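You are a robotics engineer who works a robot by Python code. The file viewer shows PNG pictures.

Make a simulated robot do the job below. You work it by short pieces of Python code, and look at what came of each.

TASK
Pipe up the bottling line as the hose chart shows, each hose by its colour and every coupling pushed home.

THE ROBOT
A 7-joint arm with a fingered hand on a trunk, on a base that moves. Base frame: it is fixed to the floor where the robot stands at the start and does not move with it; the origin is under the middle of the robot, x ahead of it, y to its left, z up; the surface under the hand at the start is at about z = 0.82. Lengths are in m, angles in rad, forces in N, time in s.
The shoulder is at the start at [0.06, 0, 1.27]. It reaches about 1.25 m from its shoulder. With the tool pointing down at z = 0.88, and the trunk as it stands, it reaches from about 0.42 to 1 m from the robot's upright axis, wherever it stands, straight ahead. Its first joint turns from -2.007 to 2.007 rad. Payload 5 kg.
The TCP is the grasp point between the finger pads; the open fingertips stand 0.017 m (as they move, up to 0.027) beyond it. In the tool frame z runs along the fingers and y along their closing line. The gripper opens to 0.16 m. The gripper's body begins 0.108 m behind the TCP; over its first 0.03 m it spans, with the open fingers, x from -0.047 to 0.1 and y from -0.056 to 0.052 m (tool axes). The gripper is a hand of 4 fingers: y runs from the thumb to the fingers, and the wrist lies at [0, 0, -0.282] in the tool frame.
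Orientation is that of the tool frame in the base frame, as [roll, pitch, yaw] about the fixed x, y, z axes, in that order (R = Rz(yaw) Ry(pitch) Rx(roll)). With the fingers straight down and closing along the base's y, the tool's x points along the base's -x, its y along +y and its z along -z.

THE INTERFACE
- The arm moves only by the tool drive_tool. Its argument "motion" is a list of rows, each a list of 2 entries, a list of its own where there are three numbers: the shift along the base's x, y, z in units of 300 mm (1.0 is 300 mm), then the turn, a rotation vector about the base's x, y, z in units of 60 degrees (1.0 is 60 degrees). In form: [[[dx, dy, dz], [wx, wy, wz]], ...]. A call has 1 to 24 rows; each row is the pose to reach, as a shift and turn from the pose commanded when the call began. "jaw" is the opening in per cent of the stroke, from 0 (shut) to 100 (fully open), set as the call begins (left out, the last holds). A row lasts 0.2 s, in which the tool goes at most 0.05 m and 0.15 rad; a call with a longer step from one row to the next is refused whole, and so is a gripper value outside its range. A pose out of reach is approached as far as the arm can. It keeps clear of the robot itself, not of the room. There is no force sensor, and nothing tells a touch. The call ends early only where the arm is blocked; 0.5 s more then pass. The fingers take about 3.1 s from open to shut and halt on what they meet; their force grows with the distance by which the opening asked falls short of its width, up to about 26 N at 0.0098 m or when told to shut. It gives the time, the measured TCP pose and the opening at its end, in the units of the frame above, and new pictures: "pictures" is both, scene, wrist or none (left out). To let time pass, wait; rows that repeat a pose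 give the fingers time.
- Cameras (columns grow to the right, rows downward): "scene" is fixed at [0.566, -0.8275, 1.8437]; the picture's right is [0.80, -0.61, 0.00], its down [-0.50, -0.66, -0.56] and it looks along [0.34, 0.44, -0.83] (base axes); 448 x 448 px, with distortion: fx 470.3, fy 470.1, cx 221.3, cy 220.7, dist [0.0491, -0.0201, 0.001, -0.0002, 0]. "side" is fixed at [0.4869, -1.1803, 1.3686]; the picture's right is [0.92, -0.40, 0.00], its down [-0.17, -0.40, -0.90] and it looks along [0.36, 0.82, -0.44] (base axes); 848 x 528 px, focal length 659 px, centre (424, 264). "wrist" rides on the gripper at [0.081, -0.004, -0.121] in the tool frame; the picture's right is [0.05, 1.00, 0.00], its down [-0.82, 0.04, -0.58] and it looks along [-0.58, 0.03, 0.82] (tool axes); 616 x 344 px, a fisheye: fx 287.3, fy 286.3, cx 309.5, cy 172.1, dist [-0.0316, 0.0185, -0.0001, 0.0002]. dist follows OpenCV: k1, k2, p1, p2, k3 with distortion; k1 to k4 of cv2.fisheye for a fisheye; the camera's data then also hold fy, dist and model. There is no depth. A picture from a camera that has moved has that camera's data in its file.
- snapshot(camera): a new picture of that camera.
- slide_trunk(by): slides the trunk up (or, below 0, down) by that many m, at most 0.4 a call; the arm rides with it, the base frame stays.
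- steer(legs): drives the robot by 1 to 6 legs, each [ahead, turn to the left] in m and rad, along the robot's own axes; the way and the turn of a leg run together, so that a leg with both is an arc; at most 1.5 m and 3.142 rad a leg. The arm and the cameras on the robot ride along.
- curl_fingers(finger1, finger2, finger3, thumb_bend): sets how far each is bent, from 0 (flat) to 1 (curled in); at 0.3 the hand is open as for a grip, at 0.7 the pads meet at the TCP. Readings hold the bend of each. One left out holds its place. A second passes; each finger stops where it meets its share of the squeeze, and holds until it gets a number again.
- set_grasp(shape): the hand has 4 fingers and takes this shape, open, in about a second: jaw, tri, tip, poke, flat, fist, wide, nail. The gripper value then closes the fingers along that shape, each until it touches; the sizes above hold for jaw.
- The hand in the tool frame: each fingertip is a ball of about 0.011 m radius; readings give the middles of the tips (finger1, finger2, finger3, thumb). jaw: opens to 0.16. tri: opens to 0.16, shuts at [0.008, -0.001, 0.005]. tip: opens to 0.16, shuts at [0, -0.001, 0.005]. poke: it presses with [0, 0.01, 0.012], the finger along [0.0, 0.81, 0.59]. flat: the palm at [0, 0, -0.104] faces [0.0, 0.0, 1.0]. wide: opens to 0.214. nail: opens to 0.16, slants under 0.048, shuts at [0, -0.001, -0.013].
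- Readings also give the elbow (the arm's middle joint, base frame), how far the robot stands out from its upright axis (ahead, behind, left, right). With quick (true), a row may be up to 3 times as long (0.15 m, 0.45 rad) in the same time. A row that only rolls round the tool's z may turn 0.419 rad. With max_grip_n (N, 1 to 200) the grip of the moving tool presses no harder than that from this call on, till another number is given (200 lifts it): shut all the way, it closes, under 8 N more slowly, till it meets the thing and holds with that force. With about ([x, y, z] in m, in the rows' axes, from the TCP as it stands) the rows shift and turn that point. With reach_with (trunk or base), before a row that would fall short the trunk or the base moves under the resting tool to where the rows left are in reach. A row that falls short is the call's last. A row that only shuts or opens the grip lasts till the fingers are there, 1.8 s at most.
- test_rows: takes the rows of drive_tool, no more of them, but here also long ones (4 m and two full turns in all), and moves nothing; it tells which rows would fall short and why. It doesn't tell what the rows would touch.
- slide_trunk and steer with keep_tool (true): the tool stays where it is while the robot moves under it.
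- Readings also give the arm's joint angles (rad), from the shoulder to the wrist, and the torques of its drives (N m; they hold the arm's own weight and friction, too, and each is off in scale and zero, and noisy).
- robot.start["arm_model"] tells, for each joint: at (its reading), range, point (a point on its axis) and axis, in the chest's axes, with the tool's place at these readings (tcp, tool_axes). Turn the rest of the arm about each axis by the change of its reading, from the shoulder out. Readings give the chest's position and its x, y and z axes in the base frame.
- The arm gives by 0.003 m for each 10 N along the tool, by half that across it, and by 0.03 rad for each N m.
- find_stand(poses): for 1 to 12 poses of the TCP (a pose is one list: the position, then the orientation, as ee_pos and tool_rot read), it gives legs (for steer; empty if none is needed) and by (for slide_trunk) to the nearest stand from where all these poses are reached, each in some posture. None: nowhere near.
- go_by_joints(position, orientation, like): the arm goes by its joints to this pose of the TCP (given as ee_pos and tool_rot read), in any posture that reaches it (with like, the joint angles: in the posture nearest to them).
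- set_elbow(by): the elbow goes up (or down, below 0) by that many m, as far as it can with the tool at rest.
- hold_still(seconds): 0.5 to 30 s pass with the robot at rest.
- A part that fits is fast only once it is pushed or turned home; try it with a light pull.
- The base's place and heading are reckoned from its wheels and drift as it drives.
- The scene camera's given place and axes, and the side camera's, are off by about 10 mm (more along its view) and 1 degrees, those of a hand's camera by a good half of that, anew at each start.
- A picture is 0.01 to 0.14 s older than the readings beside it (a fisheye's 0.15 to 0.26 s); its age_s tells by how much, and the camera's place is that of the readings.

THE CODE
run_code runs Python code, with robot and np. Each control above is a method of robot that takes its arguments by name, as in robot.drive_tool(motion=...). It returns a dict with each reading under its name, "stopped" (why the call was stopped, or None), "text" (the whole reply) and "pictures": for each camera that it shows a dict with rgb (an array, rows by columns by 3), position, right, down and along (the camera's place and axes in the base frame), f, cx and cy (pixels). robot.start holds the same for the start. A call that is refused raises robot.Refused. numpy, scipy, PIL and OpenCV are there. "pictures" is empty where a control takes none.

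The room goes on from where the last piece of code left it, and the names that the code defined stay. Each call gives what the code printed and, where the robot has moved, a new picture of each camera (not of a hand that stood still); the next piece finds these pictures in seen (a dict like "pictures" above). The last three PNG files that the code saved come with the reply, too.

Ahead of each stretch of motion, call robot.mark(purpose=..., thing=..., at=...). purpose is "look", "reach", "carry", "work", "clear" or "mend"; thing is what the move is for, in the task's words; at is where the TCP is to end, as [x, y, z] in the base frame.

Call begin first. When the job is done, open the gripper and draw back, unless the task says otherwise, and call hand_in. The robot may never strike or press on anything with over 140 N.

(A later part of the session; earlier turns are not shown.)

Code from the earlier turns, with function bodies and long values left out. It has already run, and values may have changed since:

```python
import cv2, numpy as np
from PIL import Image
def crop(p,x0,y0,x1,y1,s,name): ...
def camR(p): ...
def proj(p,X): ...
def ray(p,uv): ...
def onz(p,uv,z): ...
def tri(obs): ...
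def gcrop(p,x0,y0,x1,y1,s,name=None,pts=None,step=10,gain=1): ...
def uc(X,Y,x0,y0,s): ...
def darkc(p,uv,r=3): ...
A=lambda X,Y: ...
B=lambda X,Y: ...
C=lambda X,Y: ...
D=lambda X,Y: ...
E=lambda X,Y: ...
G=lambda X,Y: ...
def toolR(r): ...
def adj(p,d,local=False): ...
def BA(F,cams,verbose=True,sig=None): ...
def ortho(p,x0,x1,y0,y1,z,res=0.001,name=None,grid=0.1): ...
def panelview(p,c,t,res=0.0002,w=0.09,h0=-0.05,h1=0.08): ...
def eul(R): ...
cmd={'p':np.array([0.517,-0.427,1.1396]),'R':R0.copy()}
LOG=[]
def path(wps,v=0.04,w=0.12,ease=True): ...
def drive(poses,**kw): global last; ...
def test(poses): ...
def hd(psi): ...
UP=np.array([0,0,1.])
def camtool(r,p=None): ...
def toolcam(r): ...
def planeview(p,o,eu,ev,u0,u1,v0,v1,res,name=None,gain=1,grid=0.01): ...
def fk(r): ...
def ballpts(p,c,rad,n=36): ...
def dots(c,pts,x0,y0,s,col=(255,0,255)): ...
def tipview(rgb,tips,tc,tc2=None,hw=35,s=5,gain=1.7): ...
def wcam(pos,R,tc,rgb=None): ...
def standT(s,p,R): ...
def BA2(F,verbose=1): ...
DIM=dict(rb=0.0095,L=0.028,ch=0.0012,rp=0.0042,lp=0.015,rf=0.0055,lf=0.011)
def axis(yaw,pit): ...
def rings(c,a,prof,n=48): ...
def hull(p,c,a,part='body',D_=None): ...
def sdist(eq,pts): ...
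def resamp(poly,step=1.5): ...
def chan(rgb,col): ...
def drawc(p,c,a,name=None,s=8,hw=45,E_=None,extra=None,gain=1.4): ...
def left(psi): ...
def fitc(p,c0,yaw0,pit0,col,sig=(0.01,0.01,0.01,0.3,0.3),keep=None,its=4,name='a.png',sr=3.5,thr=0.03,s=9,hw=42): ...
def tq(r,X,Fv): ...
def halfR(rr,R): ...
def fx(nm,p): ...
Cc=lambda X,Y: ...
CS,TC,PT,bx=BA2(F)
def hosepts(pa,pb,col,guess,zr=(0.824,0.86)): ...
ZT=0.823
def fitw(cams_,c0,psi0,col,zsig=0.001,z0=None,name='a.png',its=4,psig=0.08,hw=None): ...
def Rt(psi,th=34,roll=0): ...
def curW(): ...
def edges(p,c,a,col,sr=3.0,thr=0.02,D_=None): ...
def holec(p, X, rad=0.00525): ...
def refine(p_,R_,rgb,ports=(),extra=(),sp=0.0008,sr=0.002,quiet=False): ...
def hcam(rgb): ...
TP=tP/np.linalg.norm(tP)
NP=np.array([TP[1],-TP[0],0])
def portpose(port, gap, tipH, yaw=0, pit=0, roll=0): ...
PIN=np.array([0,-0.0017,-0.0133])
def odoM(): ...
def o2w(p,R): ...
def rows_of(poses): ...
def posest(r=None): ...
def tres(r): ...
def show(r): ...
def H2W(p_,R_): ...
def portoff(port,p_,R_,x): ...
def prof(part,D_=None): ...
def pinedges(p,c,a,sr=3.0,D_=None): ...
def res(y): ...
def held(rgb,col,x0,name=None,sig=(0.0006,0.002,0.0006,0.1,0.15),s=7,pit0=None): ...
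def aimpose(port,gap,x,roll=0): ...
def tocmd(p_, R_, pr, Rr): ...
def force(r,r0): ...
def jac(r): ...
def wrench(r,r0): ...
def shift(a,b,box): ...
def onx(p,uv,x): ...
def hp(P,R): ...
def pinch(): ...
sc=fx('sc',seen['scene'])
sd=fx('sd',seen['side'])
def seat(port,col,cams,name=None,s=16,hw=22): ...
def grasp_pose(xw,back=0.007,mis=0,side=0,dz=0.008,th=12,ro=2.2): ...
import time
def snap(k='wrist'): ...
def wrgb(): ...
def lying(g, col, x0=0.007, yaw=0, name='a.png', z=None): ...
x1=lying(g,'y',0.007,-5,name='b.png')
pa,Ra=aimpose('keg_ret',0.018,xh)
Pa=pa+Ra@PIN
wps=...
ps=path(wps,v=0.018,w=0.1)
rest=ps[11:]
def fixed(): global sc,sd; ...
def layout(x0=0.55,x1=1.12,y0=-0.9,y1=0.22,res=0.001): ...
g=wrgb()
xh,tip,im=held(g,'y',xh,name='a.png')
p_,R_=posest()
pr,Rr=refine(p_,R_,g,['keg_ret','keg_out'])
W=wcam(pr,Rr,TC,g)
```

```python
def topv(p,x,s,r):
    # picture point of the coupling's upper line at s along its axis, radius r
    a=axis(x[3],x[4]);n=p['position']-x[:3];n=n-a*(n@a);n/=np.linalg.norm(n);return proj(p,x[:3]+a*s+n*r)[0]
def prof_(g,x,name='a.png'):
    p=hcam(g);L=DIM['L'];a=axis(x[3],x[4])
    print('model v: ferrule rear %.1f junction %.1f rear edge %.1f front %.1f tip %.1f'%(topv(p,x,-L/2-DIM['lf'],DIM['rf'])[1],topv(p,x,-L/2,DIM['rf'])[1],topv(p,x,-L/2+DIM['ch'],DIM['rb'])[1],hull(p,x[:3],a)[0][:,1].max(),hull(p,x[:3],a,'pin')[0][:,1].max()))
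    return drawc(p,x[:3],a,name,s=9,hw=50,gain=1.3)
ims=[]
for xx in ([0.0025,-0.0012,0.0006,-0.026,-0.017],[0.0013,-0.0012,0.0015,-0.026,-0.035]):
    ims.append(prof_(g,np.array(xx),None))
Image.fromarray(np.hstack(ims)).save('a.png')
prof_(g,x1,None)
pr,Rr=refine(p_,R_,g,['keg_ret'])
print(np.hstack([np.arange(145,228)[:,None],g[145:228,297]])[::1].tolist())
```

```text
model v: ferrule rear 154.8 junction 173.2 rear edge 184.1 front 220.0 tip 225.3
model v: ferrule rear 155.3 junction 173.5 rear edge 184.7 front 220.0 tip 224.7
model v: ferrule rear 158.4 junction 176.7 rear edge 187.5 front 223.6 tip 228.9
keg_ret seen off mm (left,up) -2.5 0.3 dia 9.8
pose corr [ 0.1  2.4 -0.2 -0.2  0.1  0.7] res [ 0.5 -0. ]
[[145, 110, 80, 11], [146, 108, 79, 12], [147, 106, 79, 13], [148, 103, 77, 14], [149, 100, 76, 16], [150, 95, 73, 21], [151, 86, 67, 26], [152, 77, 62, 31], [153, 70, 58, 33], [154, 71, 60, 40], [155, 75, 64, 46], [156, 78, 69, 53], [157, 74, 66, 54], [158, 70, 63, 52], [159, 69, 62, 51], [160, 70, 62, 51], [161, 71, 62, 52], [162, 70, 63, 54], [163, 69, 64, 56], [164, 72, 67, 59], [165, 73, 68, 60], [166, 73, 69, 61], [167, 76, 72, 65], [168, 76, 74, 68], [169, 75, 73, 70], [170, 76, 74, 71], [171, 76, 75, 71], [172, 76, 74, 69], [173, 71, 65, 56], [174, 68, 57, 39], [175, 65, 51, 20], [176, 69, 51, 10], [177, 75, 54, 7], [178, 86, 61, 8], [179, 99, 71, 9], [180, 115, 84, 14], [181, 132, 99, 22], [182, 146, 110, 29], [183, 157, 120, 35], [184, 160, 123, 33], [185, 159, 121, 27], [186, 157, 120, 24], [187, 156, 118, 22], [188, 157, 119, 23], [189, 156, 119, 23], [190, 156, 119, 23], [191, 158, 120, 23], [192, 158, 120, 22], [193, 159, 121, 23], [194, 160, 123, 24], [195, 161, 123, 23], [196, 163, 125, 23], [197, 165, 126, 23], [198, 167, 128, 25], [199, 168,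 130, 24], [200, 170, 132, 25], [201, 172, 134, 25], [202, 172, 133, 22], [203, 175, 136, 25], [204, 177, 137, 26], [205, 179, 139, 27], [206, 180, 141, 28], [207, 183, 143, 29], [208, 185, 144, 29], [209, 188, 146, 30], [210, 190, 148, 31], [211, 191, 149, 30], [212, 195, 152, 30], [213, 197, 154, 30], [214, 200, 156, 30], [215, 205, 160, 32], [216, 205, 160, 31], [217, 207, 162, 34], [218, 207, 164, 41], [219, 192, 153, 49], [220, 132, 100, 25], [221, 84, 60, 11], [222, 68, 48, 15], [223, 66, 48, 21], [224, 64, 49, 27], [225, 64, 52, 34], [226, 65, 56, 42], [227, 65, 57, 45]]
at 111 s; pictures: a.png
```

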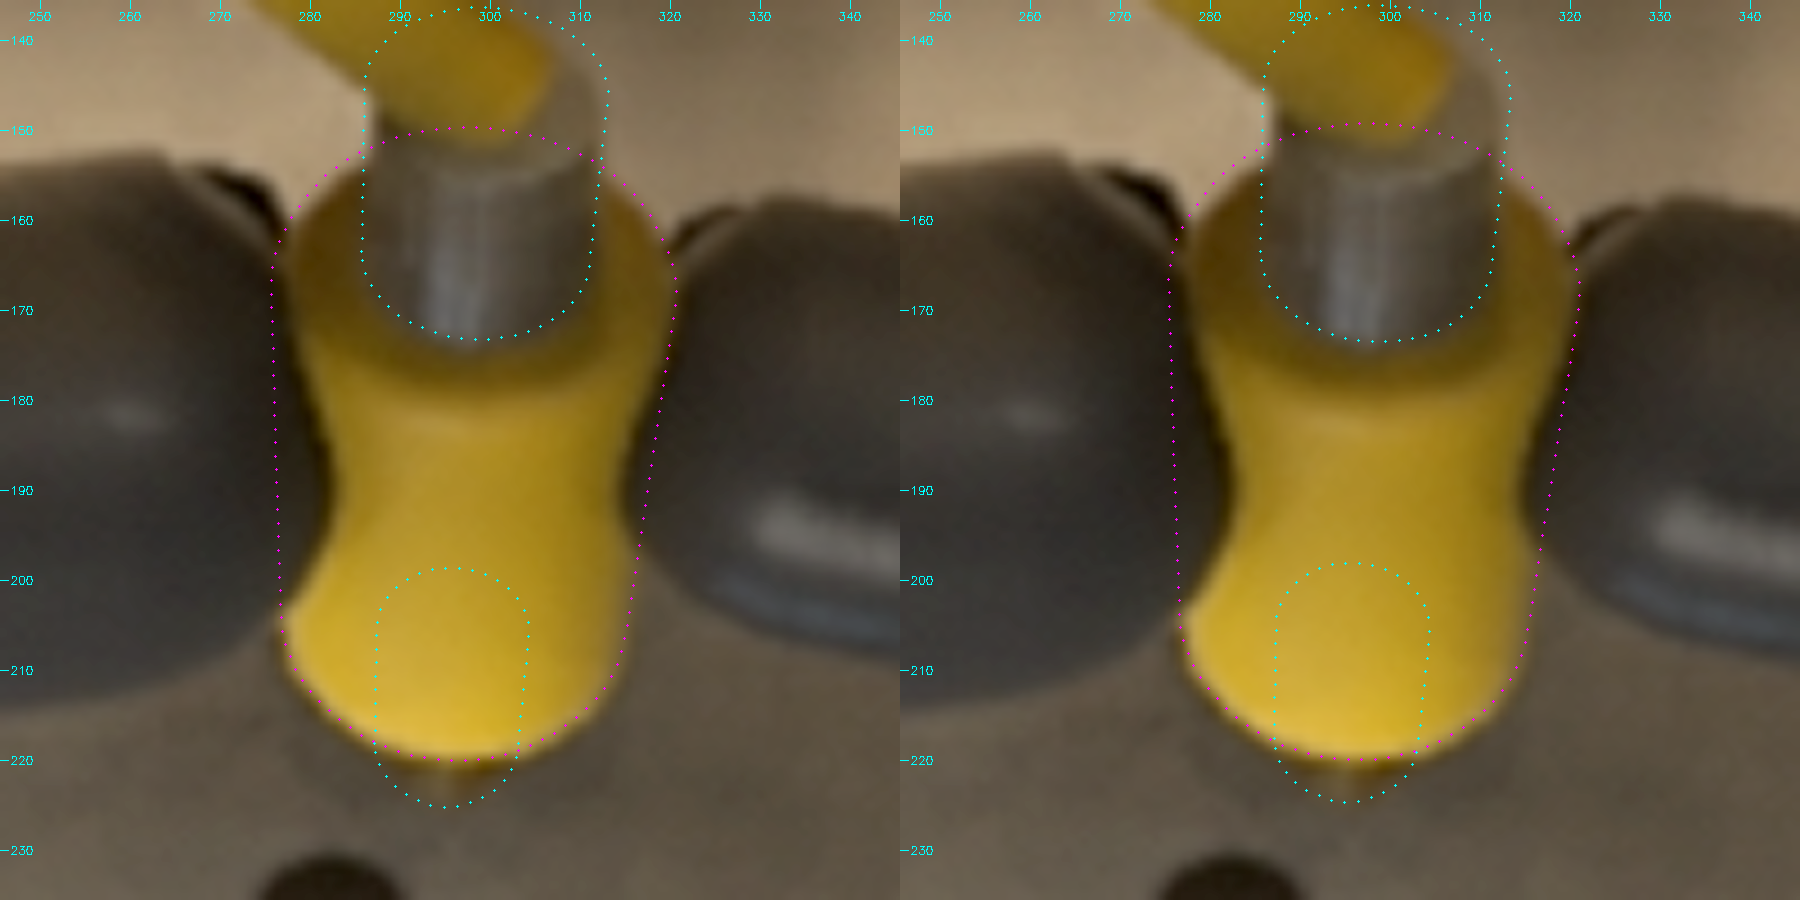

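```python
xh=np.array([0.0032,-0.0012,0.0002,np.radians(-1.5),np.radians(-1.5)])
portoff('keg_ret',pr,Rr,xh)
vis=(pr-p_)   # camera's correction to the reading
pa,Ra=aimpose('keg_ret',0.003,xh);pc,Rc=tocmd(pa,Ra,pr,Rr)
robot.mark(purpose='work',thing='yellow coupling into KEG RETURN',at=aimpose('keg_ret',-0.0145,xh)[0].tolist())
r=drive(path([(pc,Rc)],v=0.006,w=0.03,ease=False),pictures='none');rfree=r
time.sleep(0.4);g=wrgb();p_,R_=posest();portoff('keg_ret',p_+vis,R_,xh)
def aimview(g,port,x,vis,name='a.png'):
    p_,R_=posest();W=wcam(p_+vis,R_,TC,g);im=drawc(hcam(g),x[:3],axis(x[3],x[4]),None,s=9,hw=50,gain=1.5)
    t=np.linspace(0,2*np.pi,24,endpoint=False);ring=PT[port]+0.005*(np.outer(np.cos(t),TP)+np.outer(np.sin(t),UP))
    u,v=proj(W,PT[port])[0];b=gcrop(W,u-50,v-70,u+50,v+30,9,pts=proj(W,ring),gain=1.8)
    h=min(len(im),len(b));Image.fromarray(np.hstack([im[:h],b[:h]])).save(name)
aimview(g,'keg_ret',xh,vis)
```

```text
tip - port: in -16.1 left 5.3 up -2.3 mm; axis yaw 3.5 pitch 1.4
t 111.6 stop None ee [1.0387 0.134  0.8538] err mm [ 0.2 -0.2 -0.9] rot mrad [-2. -2.  3.] grip 0.0099 bend [0.27, 0.73, 0.27, 0.57]
  q [-1.271, 1.164, 0.194, 1.239, -0.517, 0.581, -0.585] tq [-0.31, -41.61, 5.14, -20.51, -0.22, -1.52, -0.05] chestz 1.2743
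tip - port: in -4.4 left -1.4 up 0.5 mm; axis yaw -0.1 pitch 0.1
at 112 s; pictures: scene, wrist, side, a.png
```

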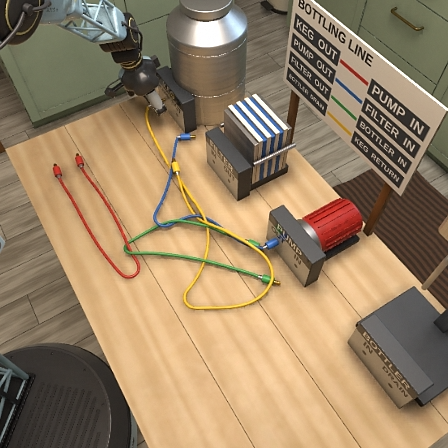

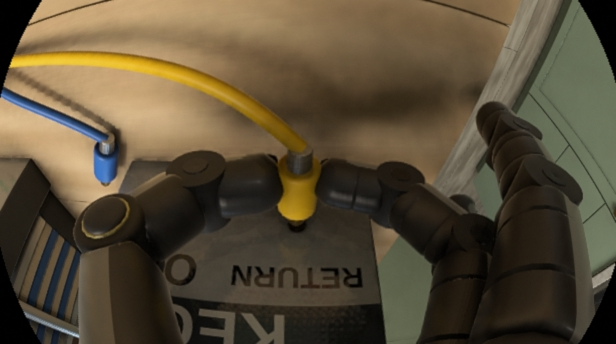

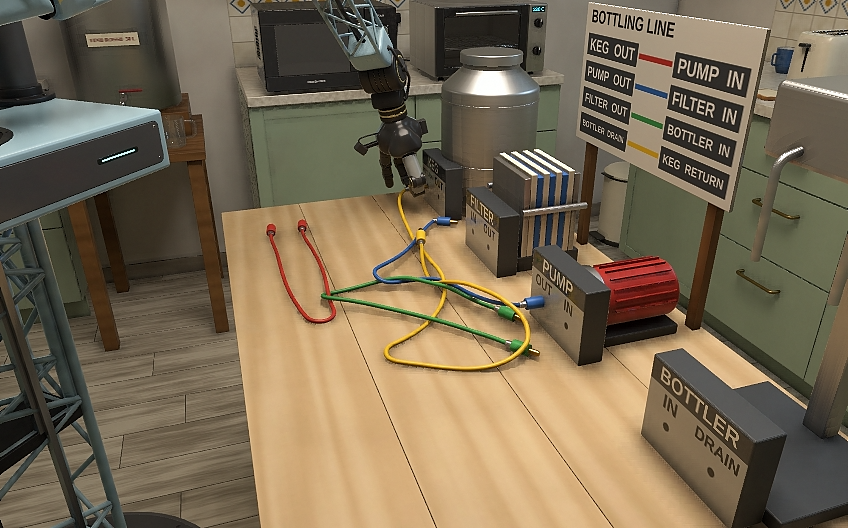

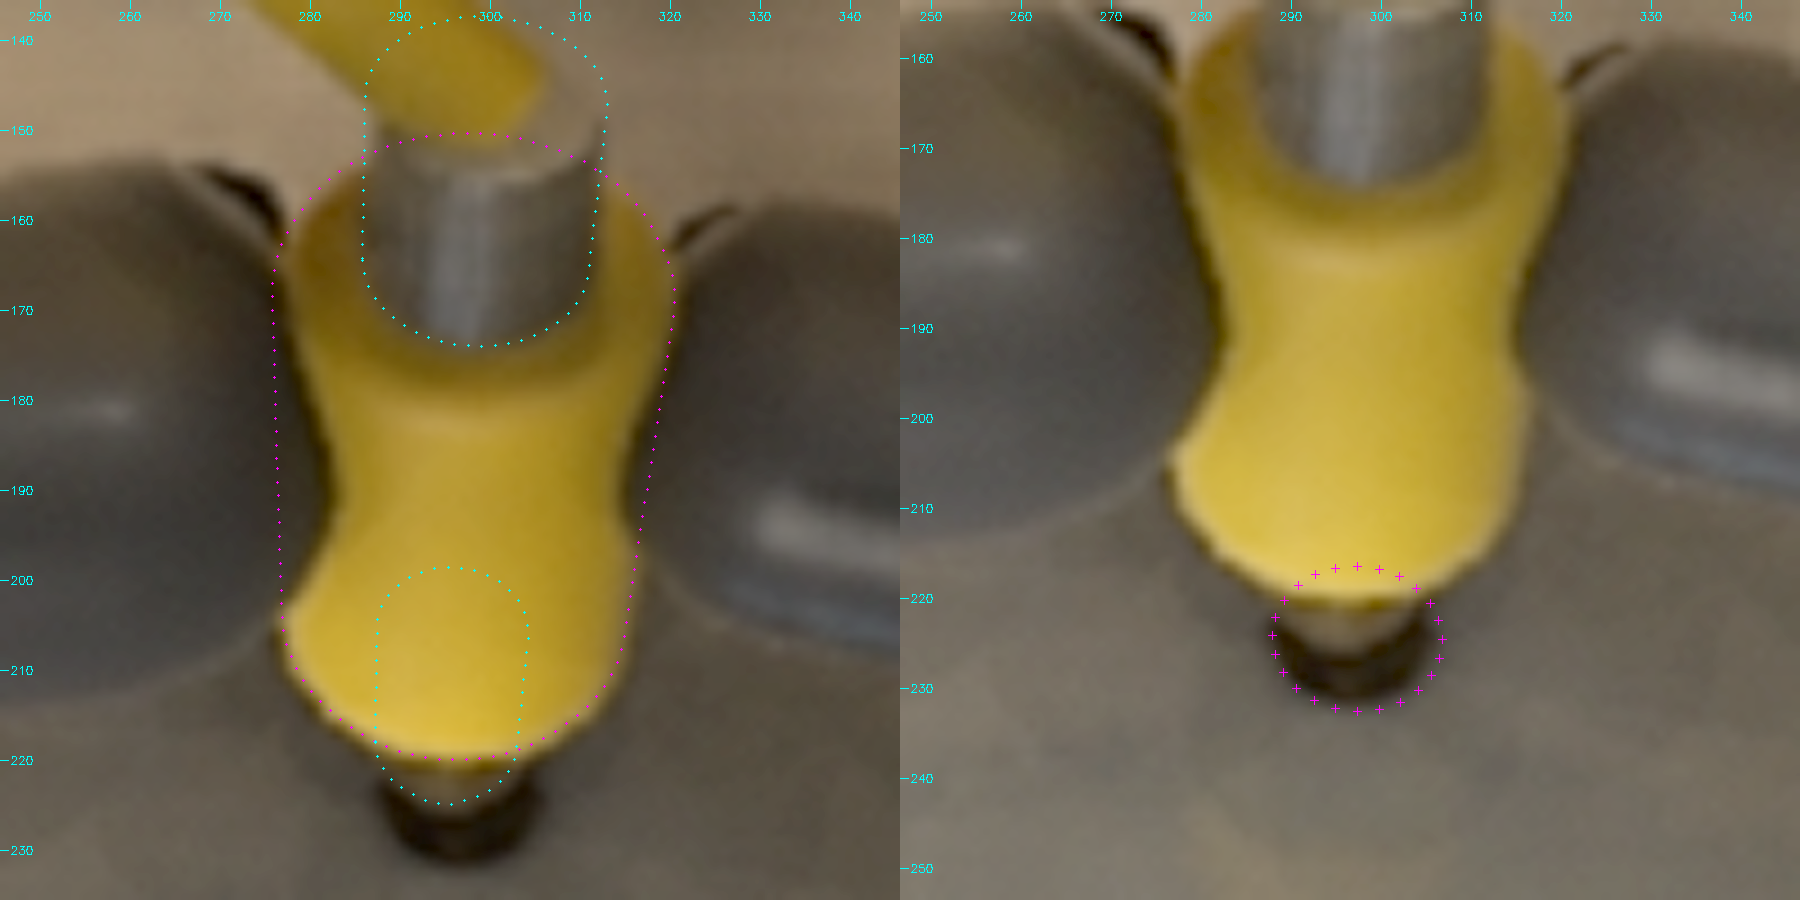

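```python
pA,RA=cmd['p'].copy(),cmd['R'].copy()
def pushrows(ds,up=0.0025,d0=0.008,d1=0.022,lf=0): return [(pA+NP*d+TP*lf+UP*up*np.clip((d-d0)/(d1-d0),0,1.2),RA) for d in ds]
r=drive(pushrows([0.004,0.008,0.012,0.016,0.019,0.022],lf=0.0005),pictures='none');wrench(r,rfree)
time.sleep(0.3);g=wrgb();p_,R_=posest();portoff('keg_ret',p_+vis,R_,xh);aimview(g,'keg_ret',xh,vis)
```

```text
t 113.5 stop None ee [1.0566 0.1339 0.8568] err mm [-3.8  1.6 -0.4] rot mrad [-3. -2.  4.] grip 0.01 bend [0.27, 0.73, 0.27, 0.57]
  q [-1.255, 1.189, 0.209, 1.178, -0.513, 0.616, -0.616] tq [3.16, -43.43, 0.76, -28.54, -1.05, -3.44, -0.04] chestz 1.2743
F(in,left,up) [-22.2  -9.5   5.8] M about pinch [ 1.81 -2.94  0.41] d [ 3.4 -1.2 -4.6 -7.7 -0.8 -1.9  0. ]
tip - port: in 13.4 left 0.5 up 3.5 mm; axis yaw -0.1 pitch 0.1
at 114 s; pictures: scene, wrist, side, a.png
```

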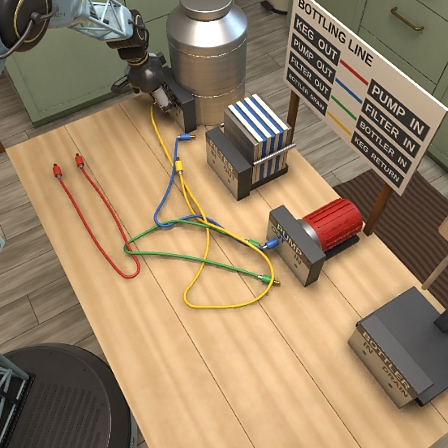

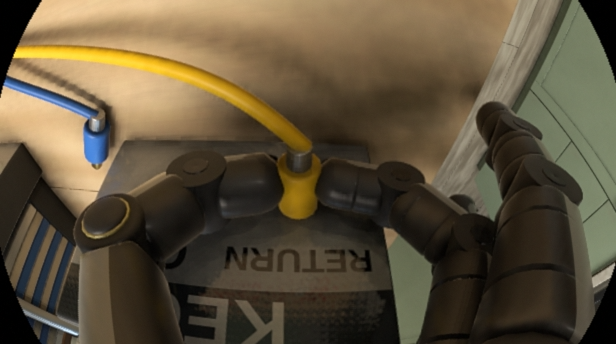

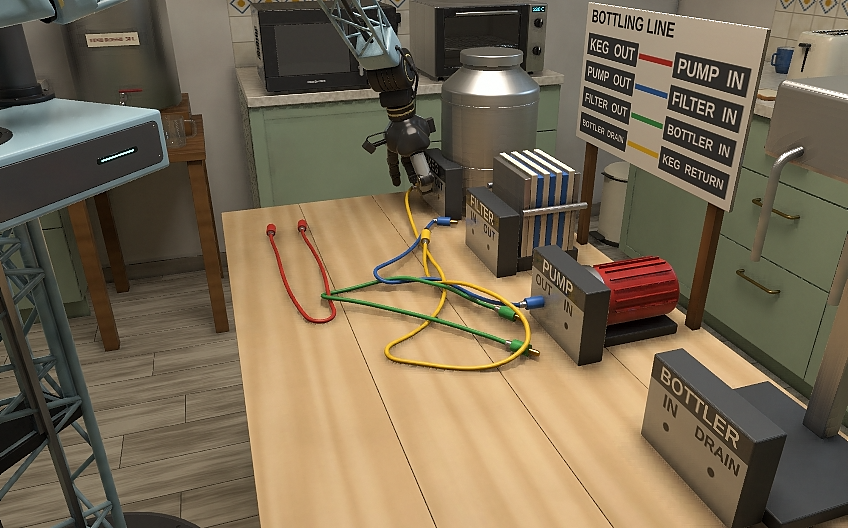

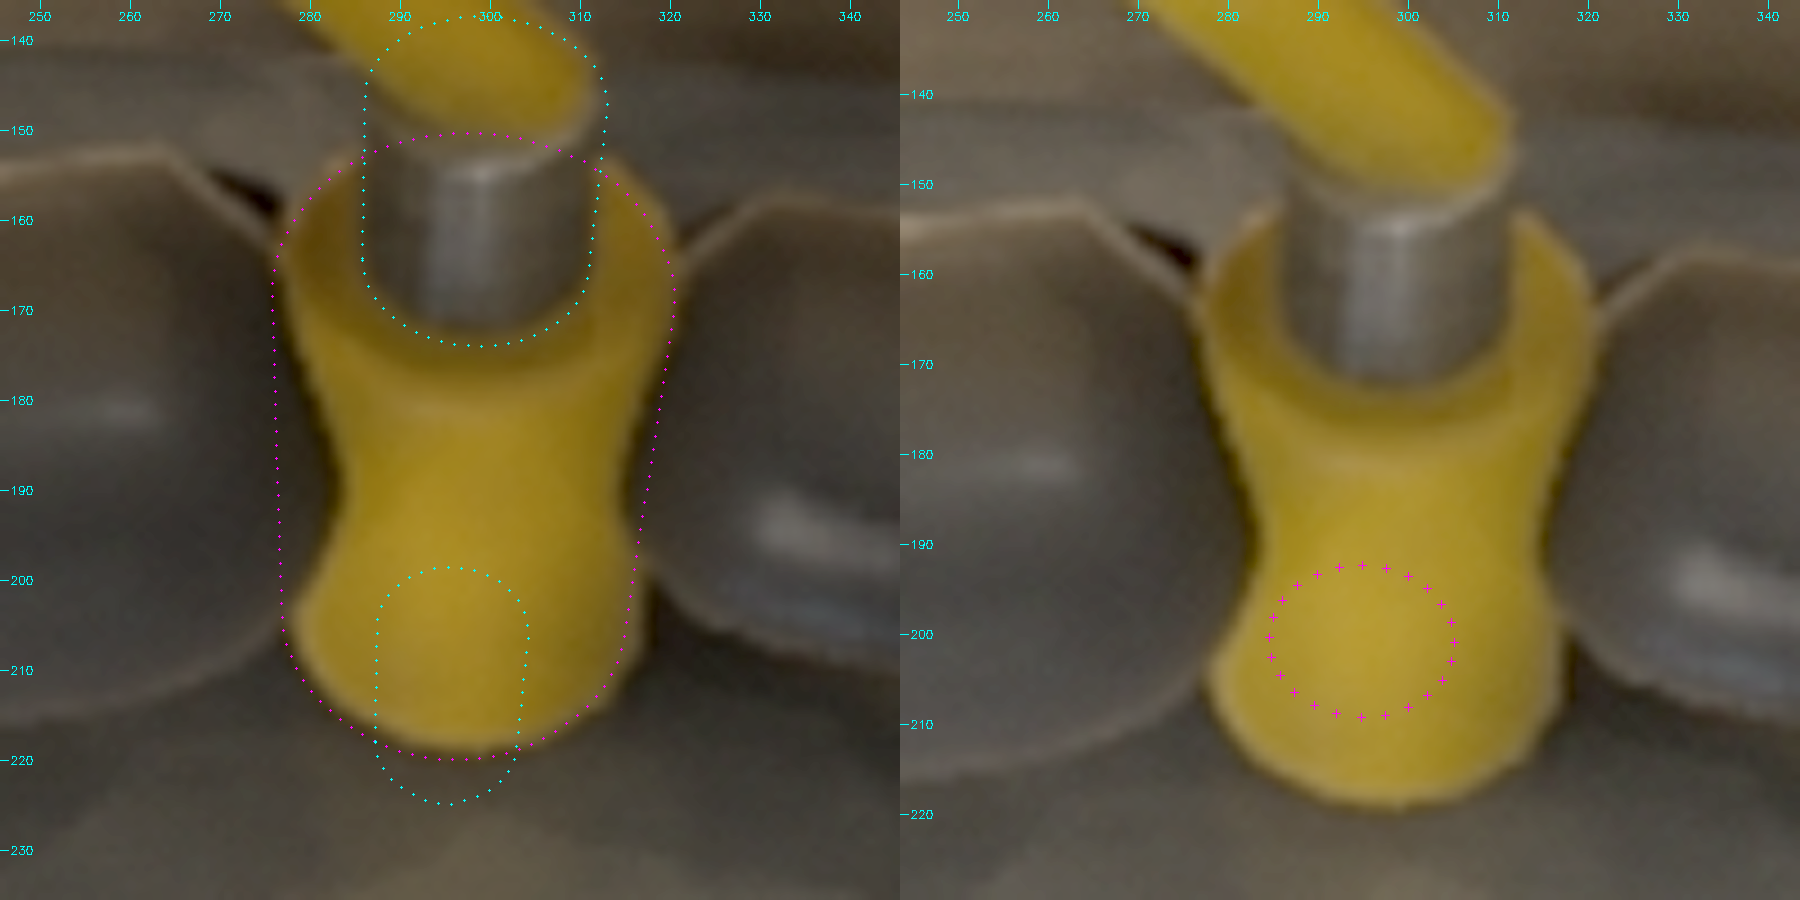

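```python
fixed()
gcrop(sd,350,100,490,240,7,'a.png',gain=1.6);gcrop(sc,105,30,215,140,9,'b.png',gain=1.6)
for c,R,r_ in LOG[-22:]: print(r_['t'],(c*1e3).round(1),(o2w(r_['ee_pos'],toolR(r_))[0]*1e3).round(1),r_['joint torques'])
W=wcam(p_+vis,R_,TC,g);k=PT['keg_ret'];z0=ZT-k[2]
pts=[k+TP*0.04+UP*z for z in np.linspace(z0,0.074,14)]+[k+TP*t+UP*z0 for t in np.linspace(-0.115,0.04,14)]
gcrop(W,80,110,440,344,4,'c.png',pts=proj(W,pts),gain=1.8,step=20);
```

```text
81.6 [ 950.4 -423.8  818.1] [ 951.5 -422.6  818.7] [-1.33, -31.45, 4.92, -9.52, 0.01, -0.31, 0.05]
82.5 [ 950.4 -423.8  818.1] [ 951.6 -422.5  818.7] [-0.14, -32.78, 4.2, -9.77, -0.04, -0.53, -0.06]
84.0 [ 950.4 -423.8  834.1] [ 950.6 -422.5  834.2] [-0.52, -34.34, 4.56, -13.27, -0.13, -1.18, -0.11]
85.9 [ 963.  -431.   854.5] [ 963.2 -430.7  856. ] [-0.61, -34.04, 4.21, -13.58, -0.09, -0.88, 0.07]
87.4 [ 979.1 -431.9  851.8] [ 979.3 -430.3  851.9] [-0.27, -35.0, 5.01, -14.91, -0.14, -0.98, -0.14]
89.0 [ 998.4 -434.9  851.8] [ 990.8 -433.4  853. ] [-1.04, -38.54, 6.04, -30.54, -0.5, -7.45, 0.03]
89.7 [ 998.9 -435.   854.8] [ 995.5 -432.6  854.5] [0.95, -39.1, 4.77, -27.49, -0.43, -4.56, -0.04]
90.4 [1002.4 -435.4  854.8] [ 994.8 -434.6  854.6] [0.86, -38.47, 3.8, -30.45, -0.64, -5.93, 0.1]
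91.5 [ 992.  -434.3  853.8] [ 995.4 -433.5  853.7] [2.14, -32.99, 2.53, -9.67, -0.06, 2.21, -0.02]
92.0 [ 994.9 -434.6  853.8] [ 995.6 -433.5  853.6] [2.79, -34.16, 2.09, -14.21, -0.3, 0.41, -0.07]
93.7 [ 994.9 -434.6  853.8] [ 995.2 -435.1  853.2] [-0.66, -35.42, 5.97, -13.98, -0.05, -0.32, -0.1]
97.3 [ 939.  -178.8  858.1] [ 940.5 -179.6  859.8] [0.43, -33.26, 12.19, -9.09, -0.11, -0.24, -0.07]
98.9 [ 947.  -175.1  818.1] [ 949.  -175.3  820.2] [-0.36, -31.19, 10.45, -5.68, 0.05, 0.67, -0.07]
99.5 [ 946.3 -180.6  818.1] [ 947.7 -178.4  819.4] [0.72, -30.29, 7.59, -7.37, -0.2, 1.07, 0.03]
100.6 [ 946.9 -183.5  818.1] [ 948.3 -184.3  820.8] [-0.33, -31.33, 9.21, -7.45, -0.23, 0.28, 0.02]
101.5 [ 947.5 -179.6  817.1] [ 948.8 -181.4  819.9] [-2.0, -30.85, 12.74, -7.55, 0.07, -0.7, -0.06]
102.6 [ 947.5 -179.6  817.1] [ 948.  -178.1  817.4] [-0.4, -31.65, 10.54, -9.11, -0.17, -1.2, -0.18]
104.2 [ 941.5 -179.   837.1] [ 942.1 -177.2  835.7] [-0.68, -33.14, 12.42, -9.24, 0.05, -0.04, -0.02]
107.1 [947.6   4.3 852.8] [946.7   4.  851.1] [-0.71, -35.23, 11.27, -11.75, 0.04, -0.97, -0.1]
110.1 [1026.   139.   851.6] [1027.7  140.   850.3] [-2.5, -40.98, 4.04, -20.39, -0.16, -1.79, 0.05]
111.6 [1038.5  134.1  854.7] [1038.7  134.   853.8] [-0.31, -41.61, 5.14, -20.51, -0.22, -1.52, -0.05]
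113.5 [1060.4  132.3  857.2] [1056.6  133.9  856.8] [3.16, -43.43, 0.76, -28.54, -1.05, -3.44, -0.04]
at 114 s; pictures: a.png, b.png, c.png
```

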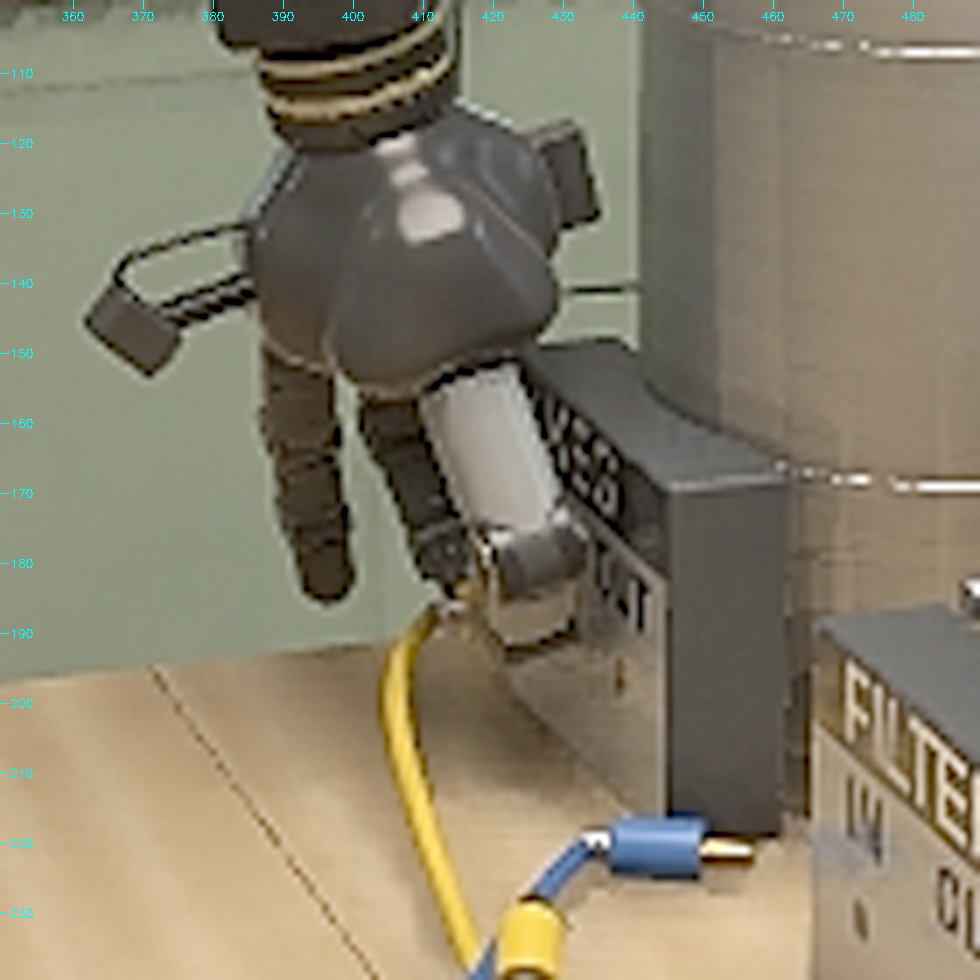

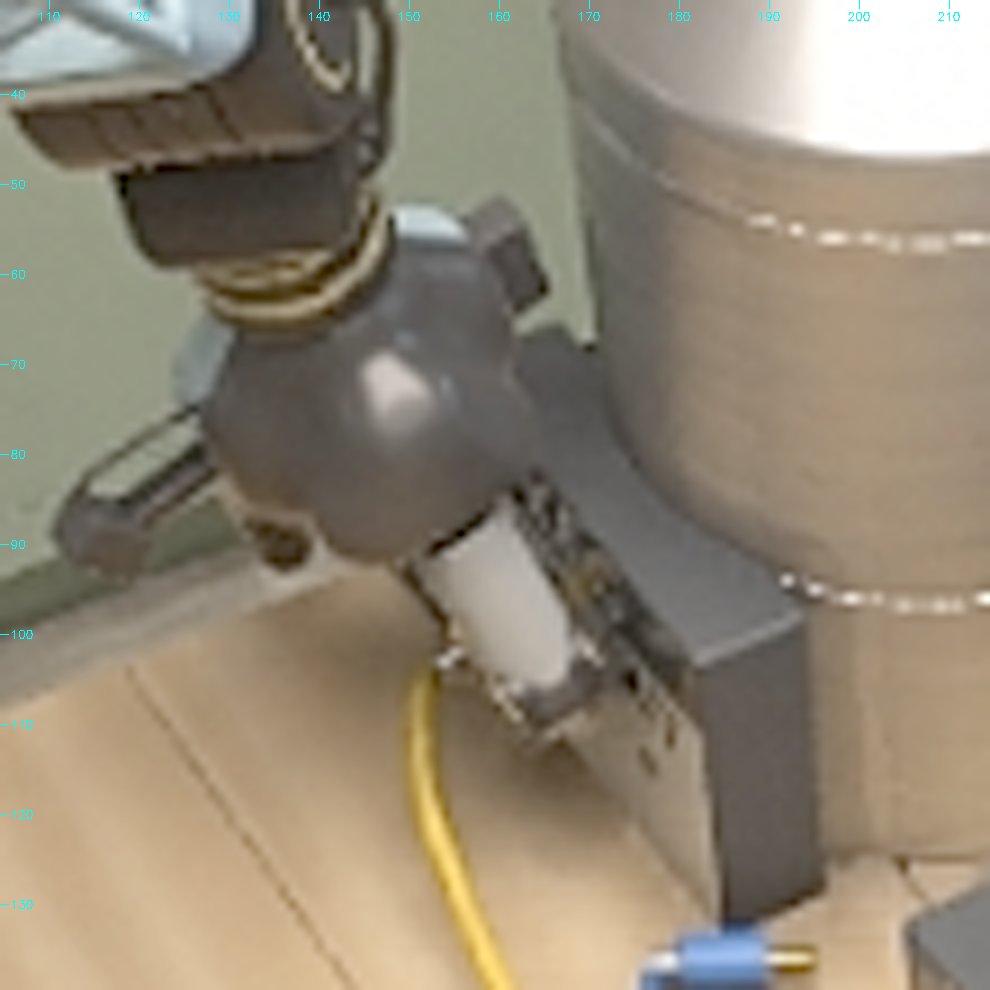

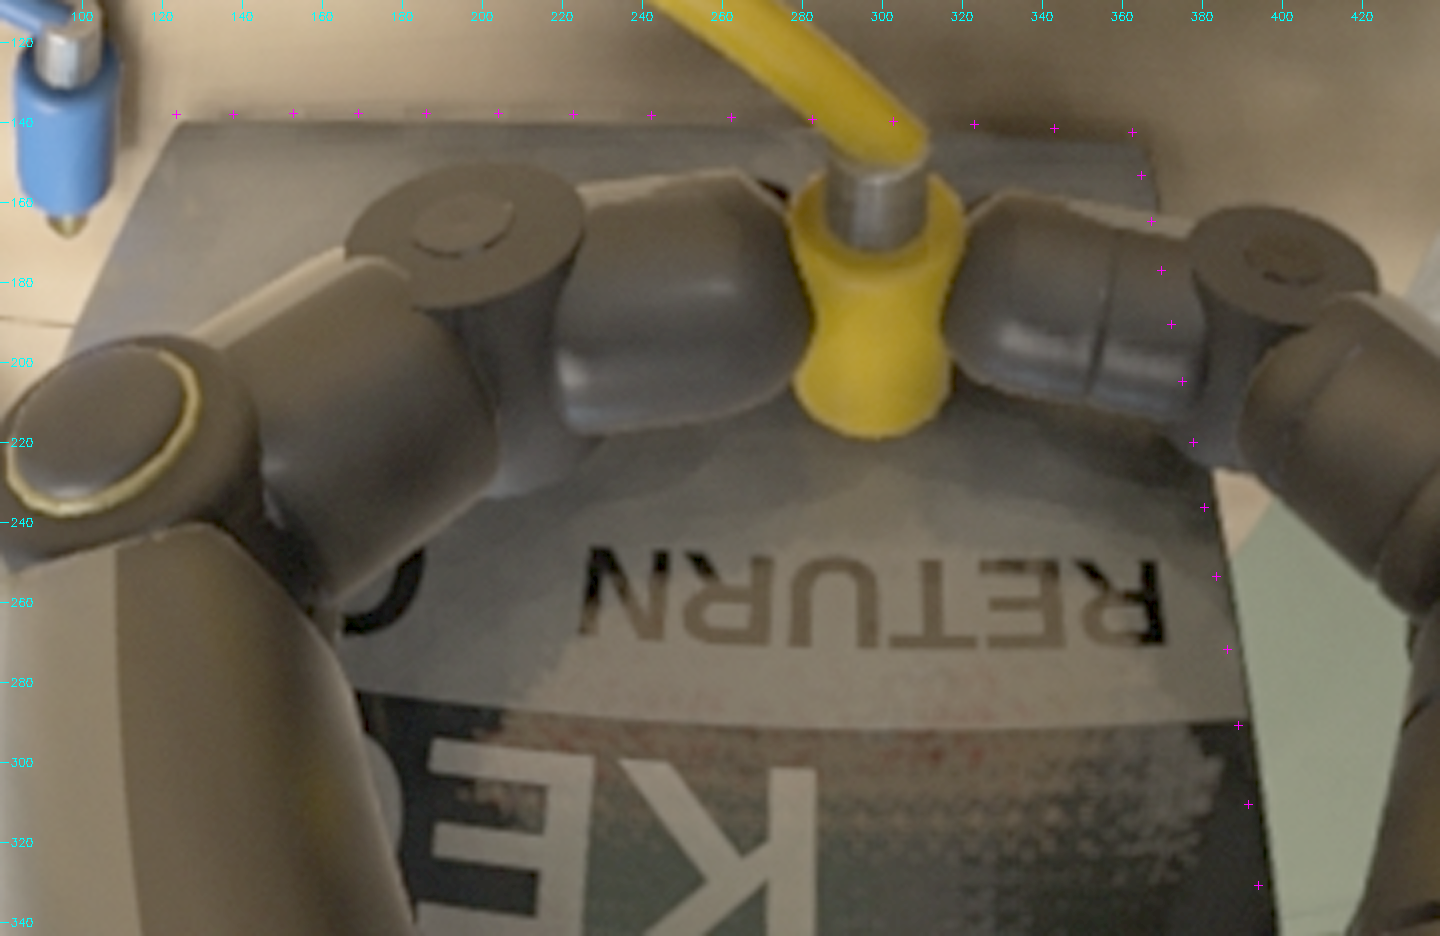

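```python
r=drive([(pA+NP*d+TP*0.001+UP*0.0018,RA) for d in (0.024,0.026)],pictures='none');wrench(r,rfree)
time.sleep(0.3);g0=g;g=wrgb();p_,R_=posest();portoff('keg_ret',p_+vis,R_,xh);aimview(g,'keg_ret',xh,vis)
print(shift({'rgb':g0},{'rgb':g},(215,240,375,300)),shift({'rgb':g0},{'rgb':g},(284,150,314,225)))
```

```text
t 114.3 stop None ee [1.0578 0.1333 0.8557] err mm [-6.6  0.9 -0.8] rot mrad [-3. -4.  4.] grip 0.0104 bend [0.27, 0.73, 0.27, 0.57]
  q [-1.255, 1.194, 0.209, 1.171, -0.511, 0.62, -0.618] tq [5.06, -45.29, -1.25, -33.59, -1.72, -5.82, -0.08] chestz 1.2744
F(in,left,up) [-33.4 -13.8   9. ] M about pinch [ 1.65 -3.3   0.33] d [  5.3  -3.   -6.6 -12.7  -1.5  -4.3  -0. ]
tip - port: in 14.7 left -0.0 up 2.4 mm; axis yaw -0.1 pitch 0.2
[-0.61  0.19] [0.1  0.13]
at 114 s; pictures: scene, wrist, side, a.png
```

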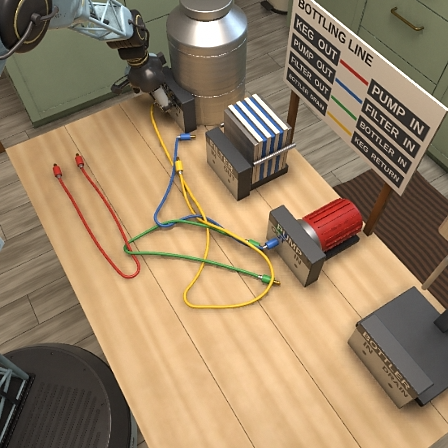

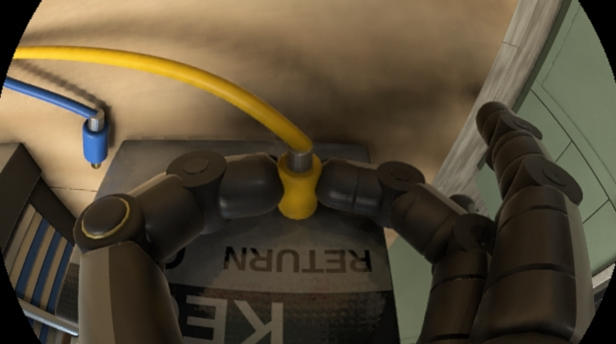

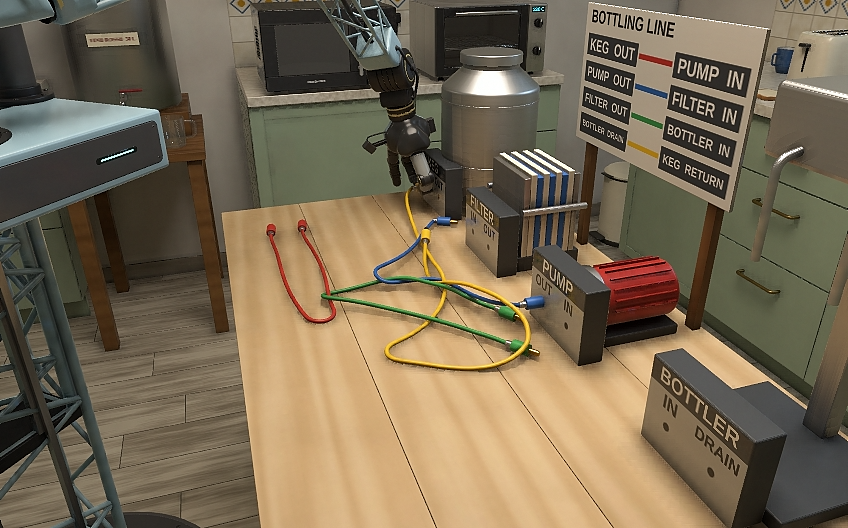

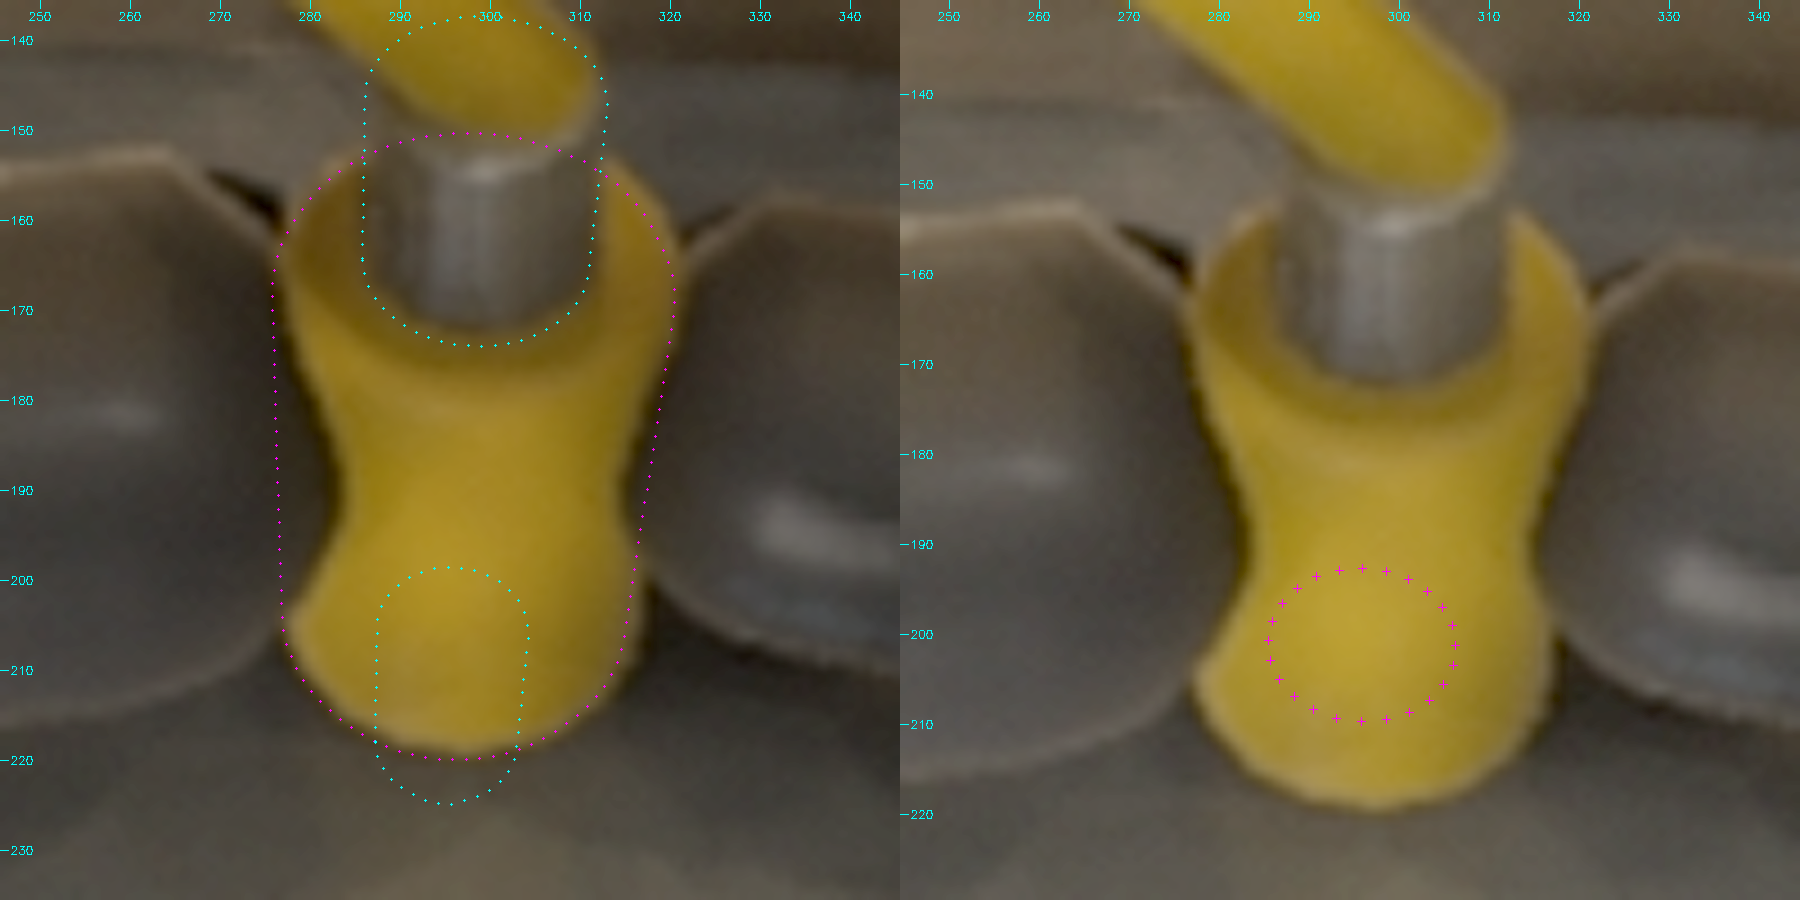

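```python
r=drive([(pA+NP*d+TP*0.001+UP*0.001,RA) for d in (0.019,0.0145)],pictures='none');wrench(r,rfree)
time.sleep(0.3);g0=g;g=wrgb();p_,R_=posest();portoff('keg_ret',p_+vis,R_,xh)
print(shift({'rgb':g0},{'rgb':g},(215,240,375,300)),shift({'rgb':g0},{'rgb':g},(284,150,314,225)))
layout()
```

```text
t 115.0 stop None ee [1.0552 0.1321 0.856 ] err mm [ 2.2 -1.5  0.3] rot mrad [-2. -5.  5.] grip 0.0101 bend [0.27, 0.73, 0.27, 0.57]
  q [-1.258, 1.185, 0.206, 1.187, -0.515, 0.609, -0.609] tq [-1.29, -39.06, 4.22, -13.57, 0.17, 1.68, -0.02] chestz 1.2739
F(in,left,up) [14.9  9.5 -3.1] M about pinch [-0.12  1.46  0.08] d [-1.   3.  -1.1  7.2  0.4  3.2  0. ]
tip - port: in 12.2 left -1.5 up 2.8 mm; axis yaw -0.0 pitch 0.2
[1.06 0.52] [-0.19  0.87]
at 115 s; pictures: scene, wrist, side, b.png
```

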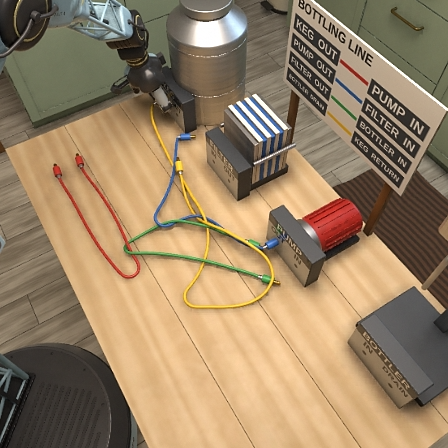

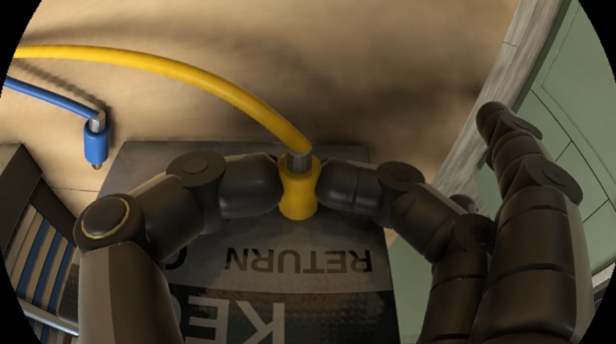

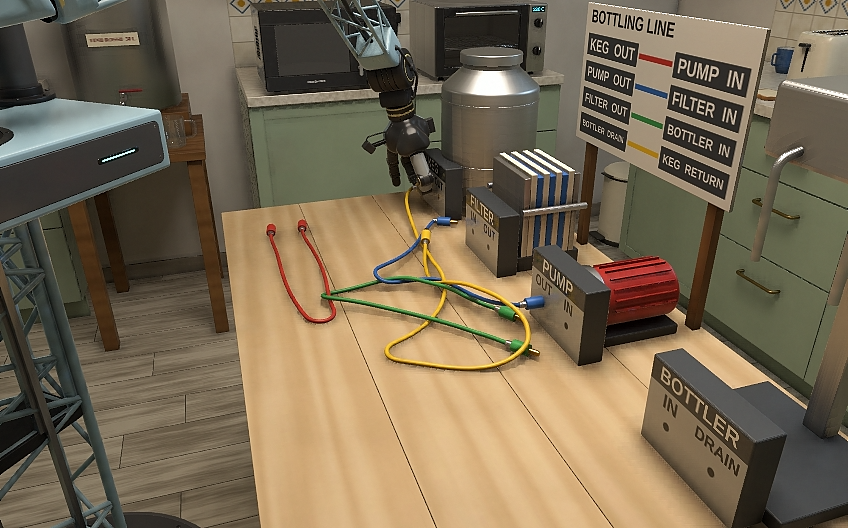

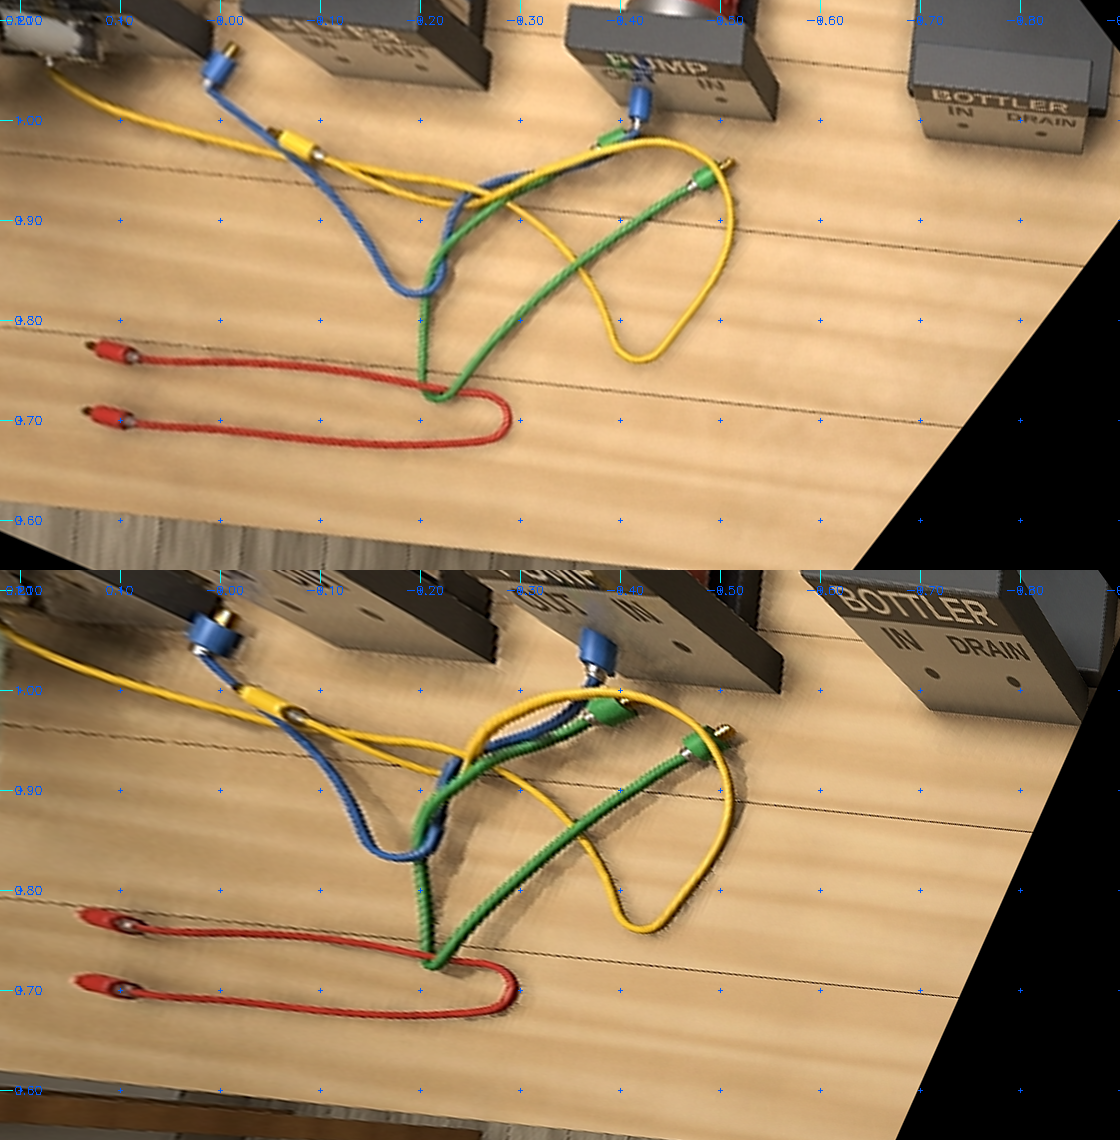

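```python
gcrop(sd,360,205,570,380,7,'a.png',step=10);gcrop(sc,140,125,300,320,6,'b.png',step=10);
```

```text
at 115 s; pictures: a.png, b.png
```

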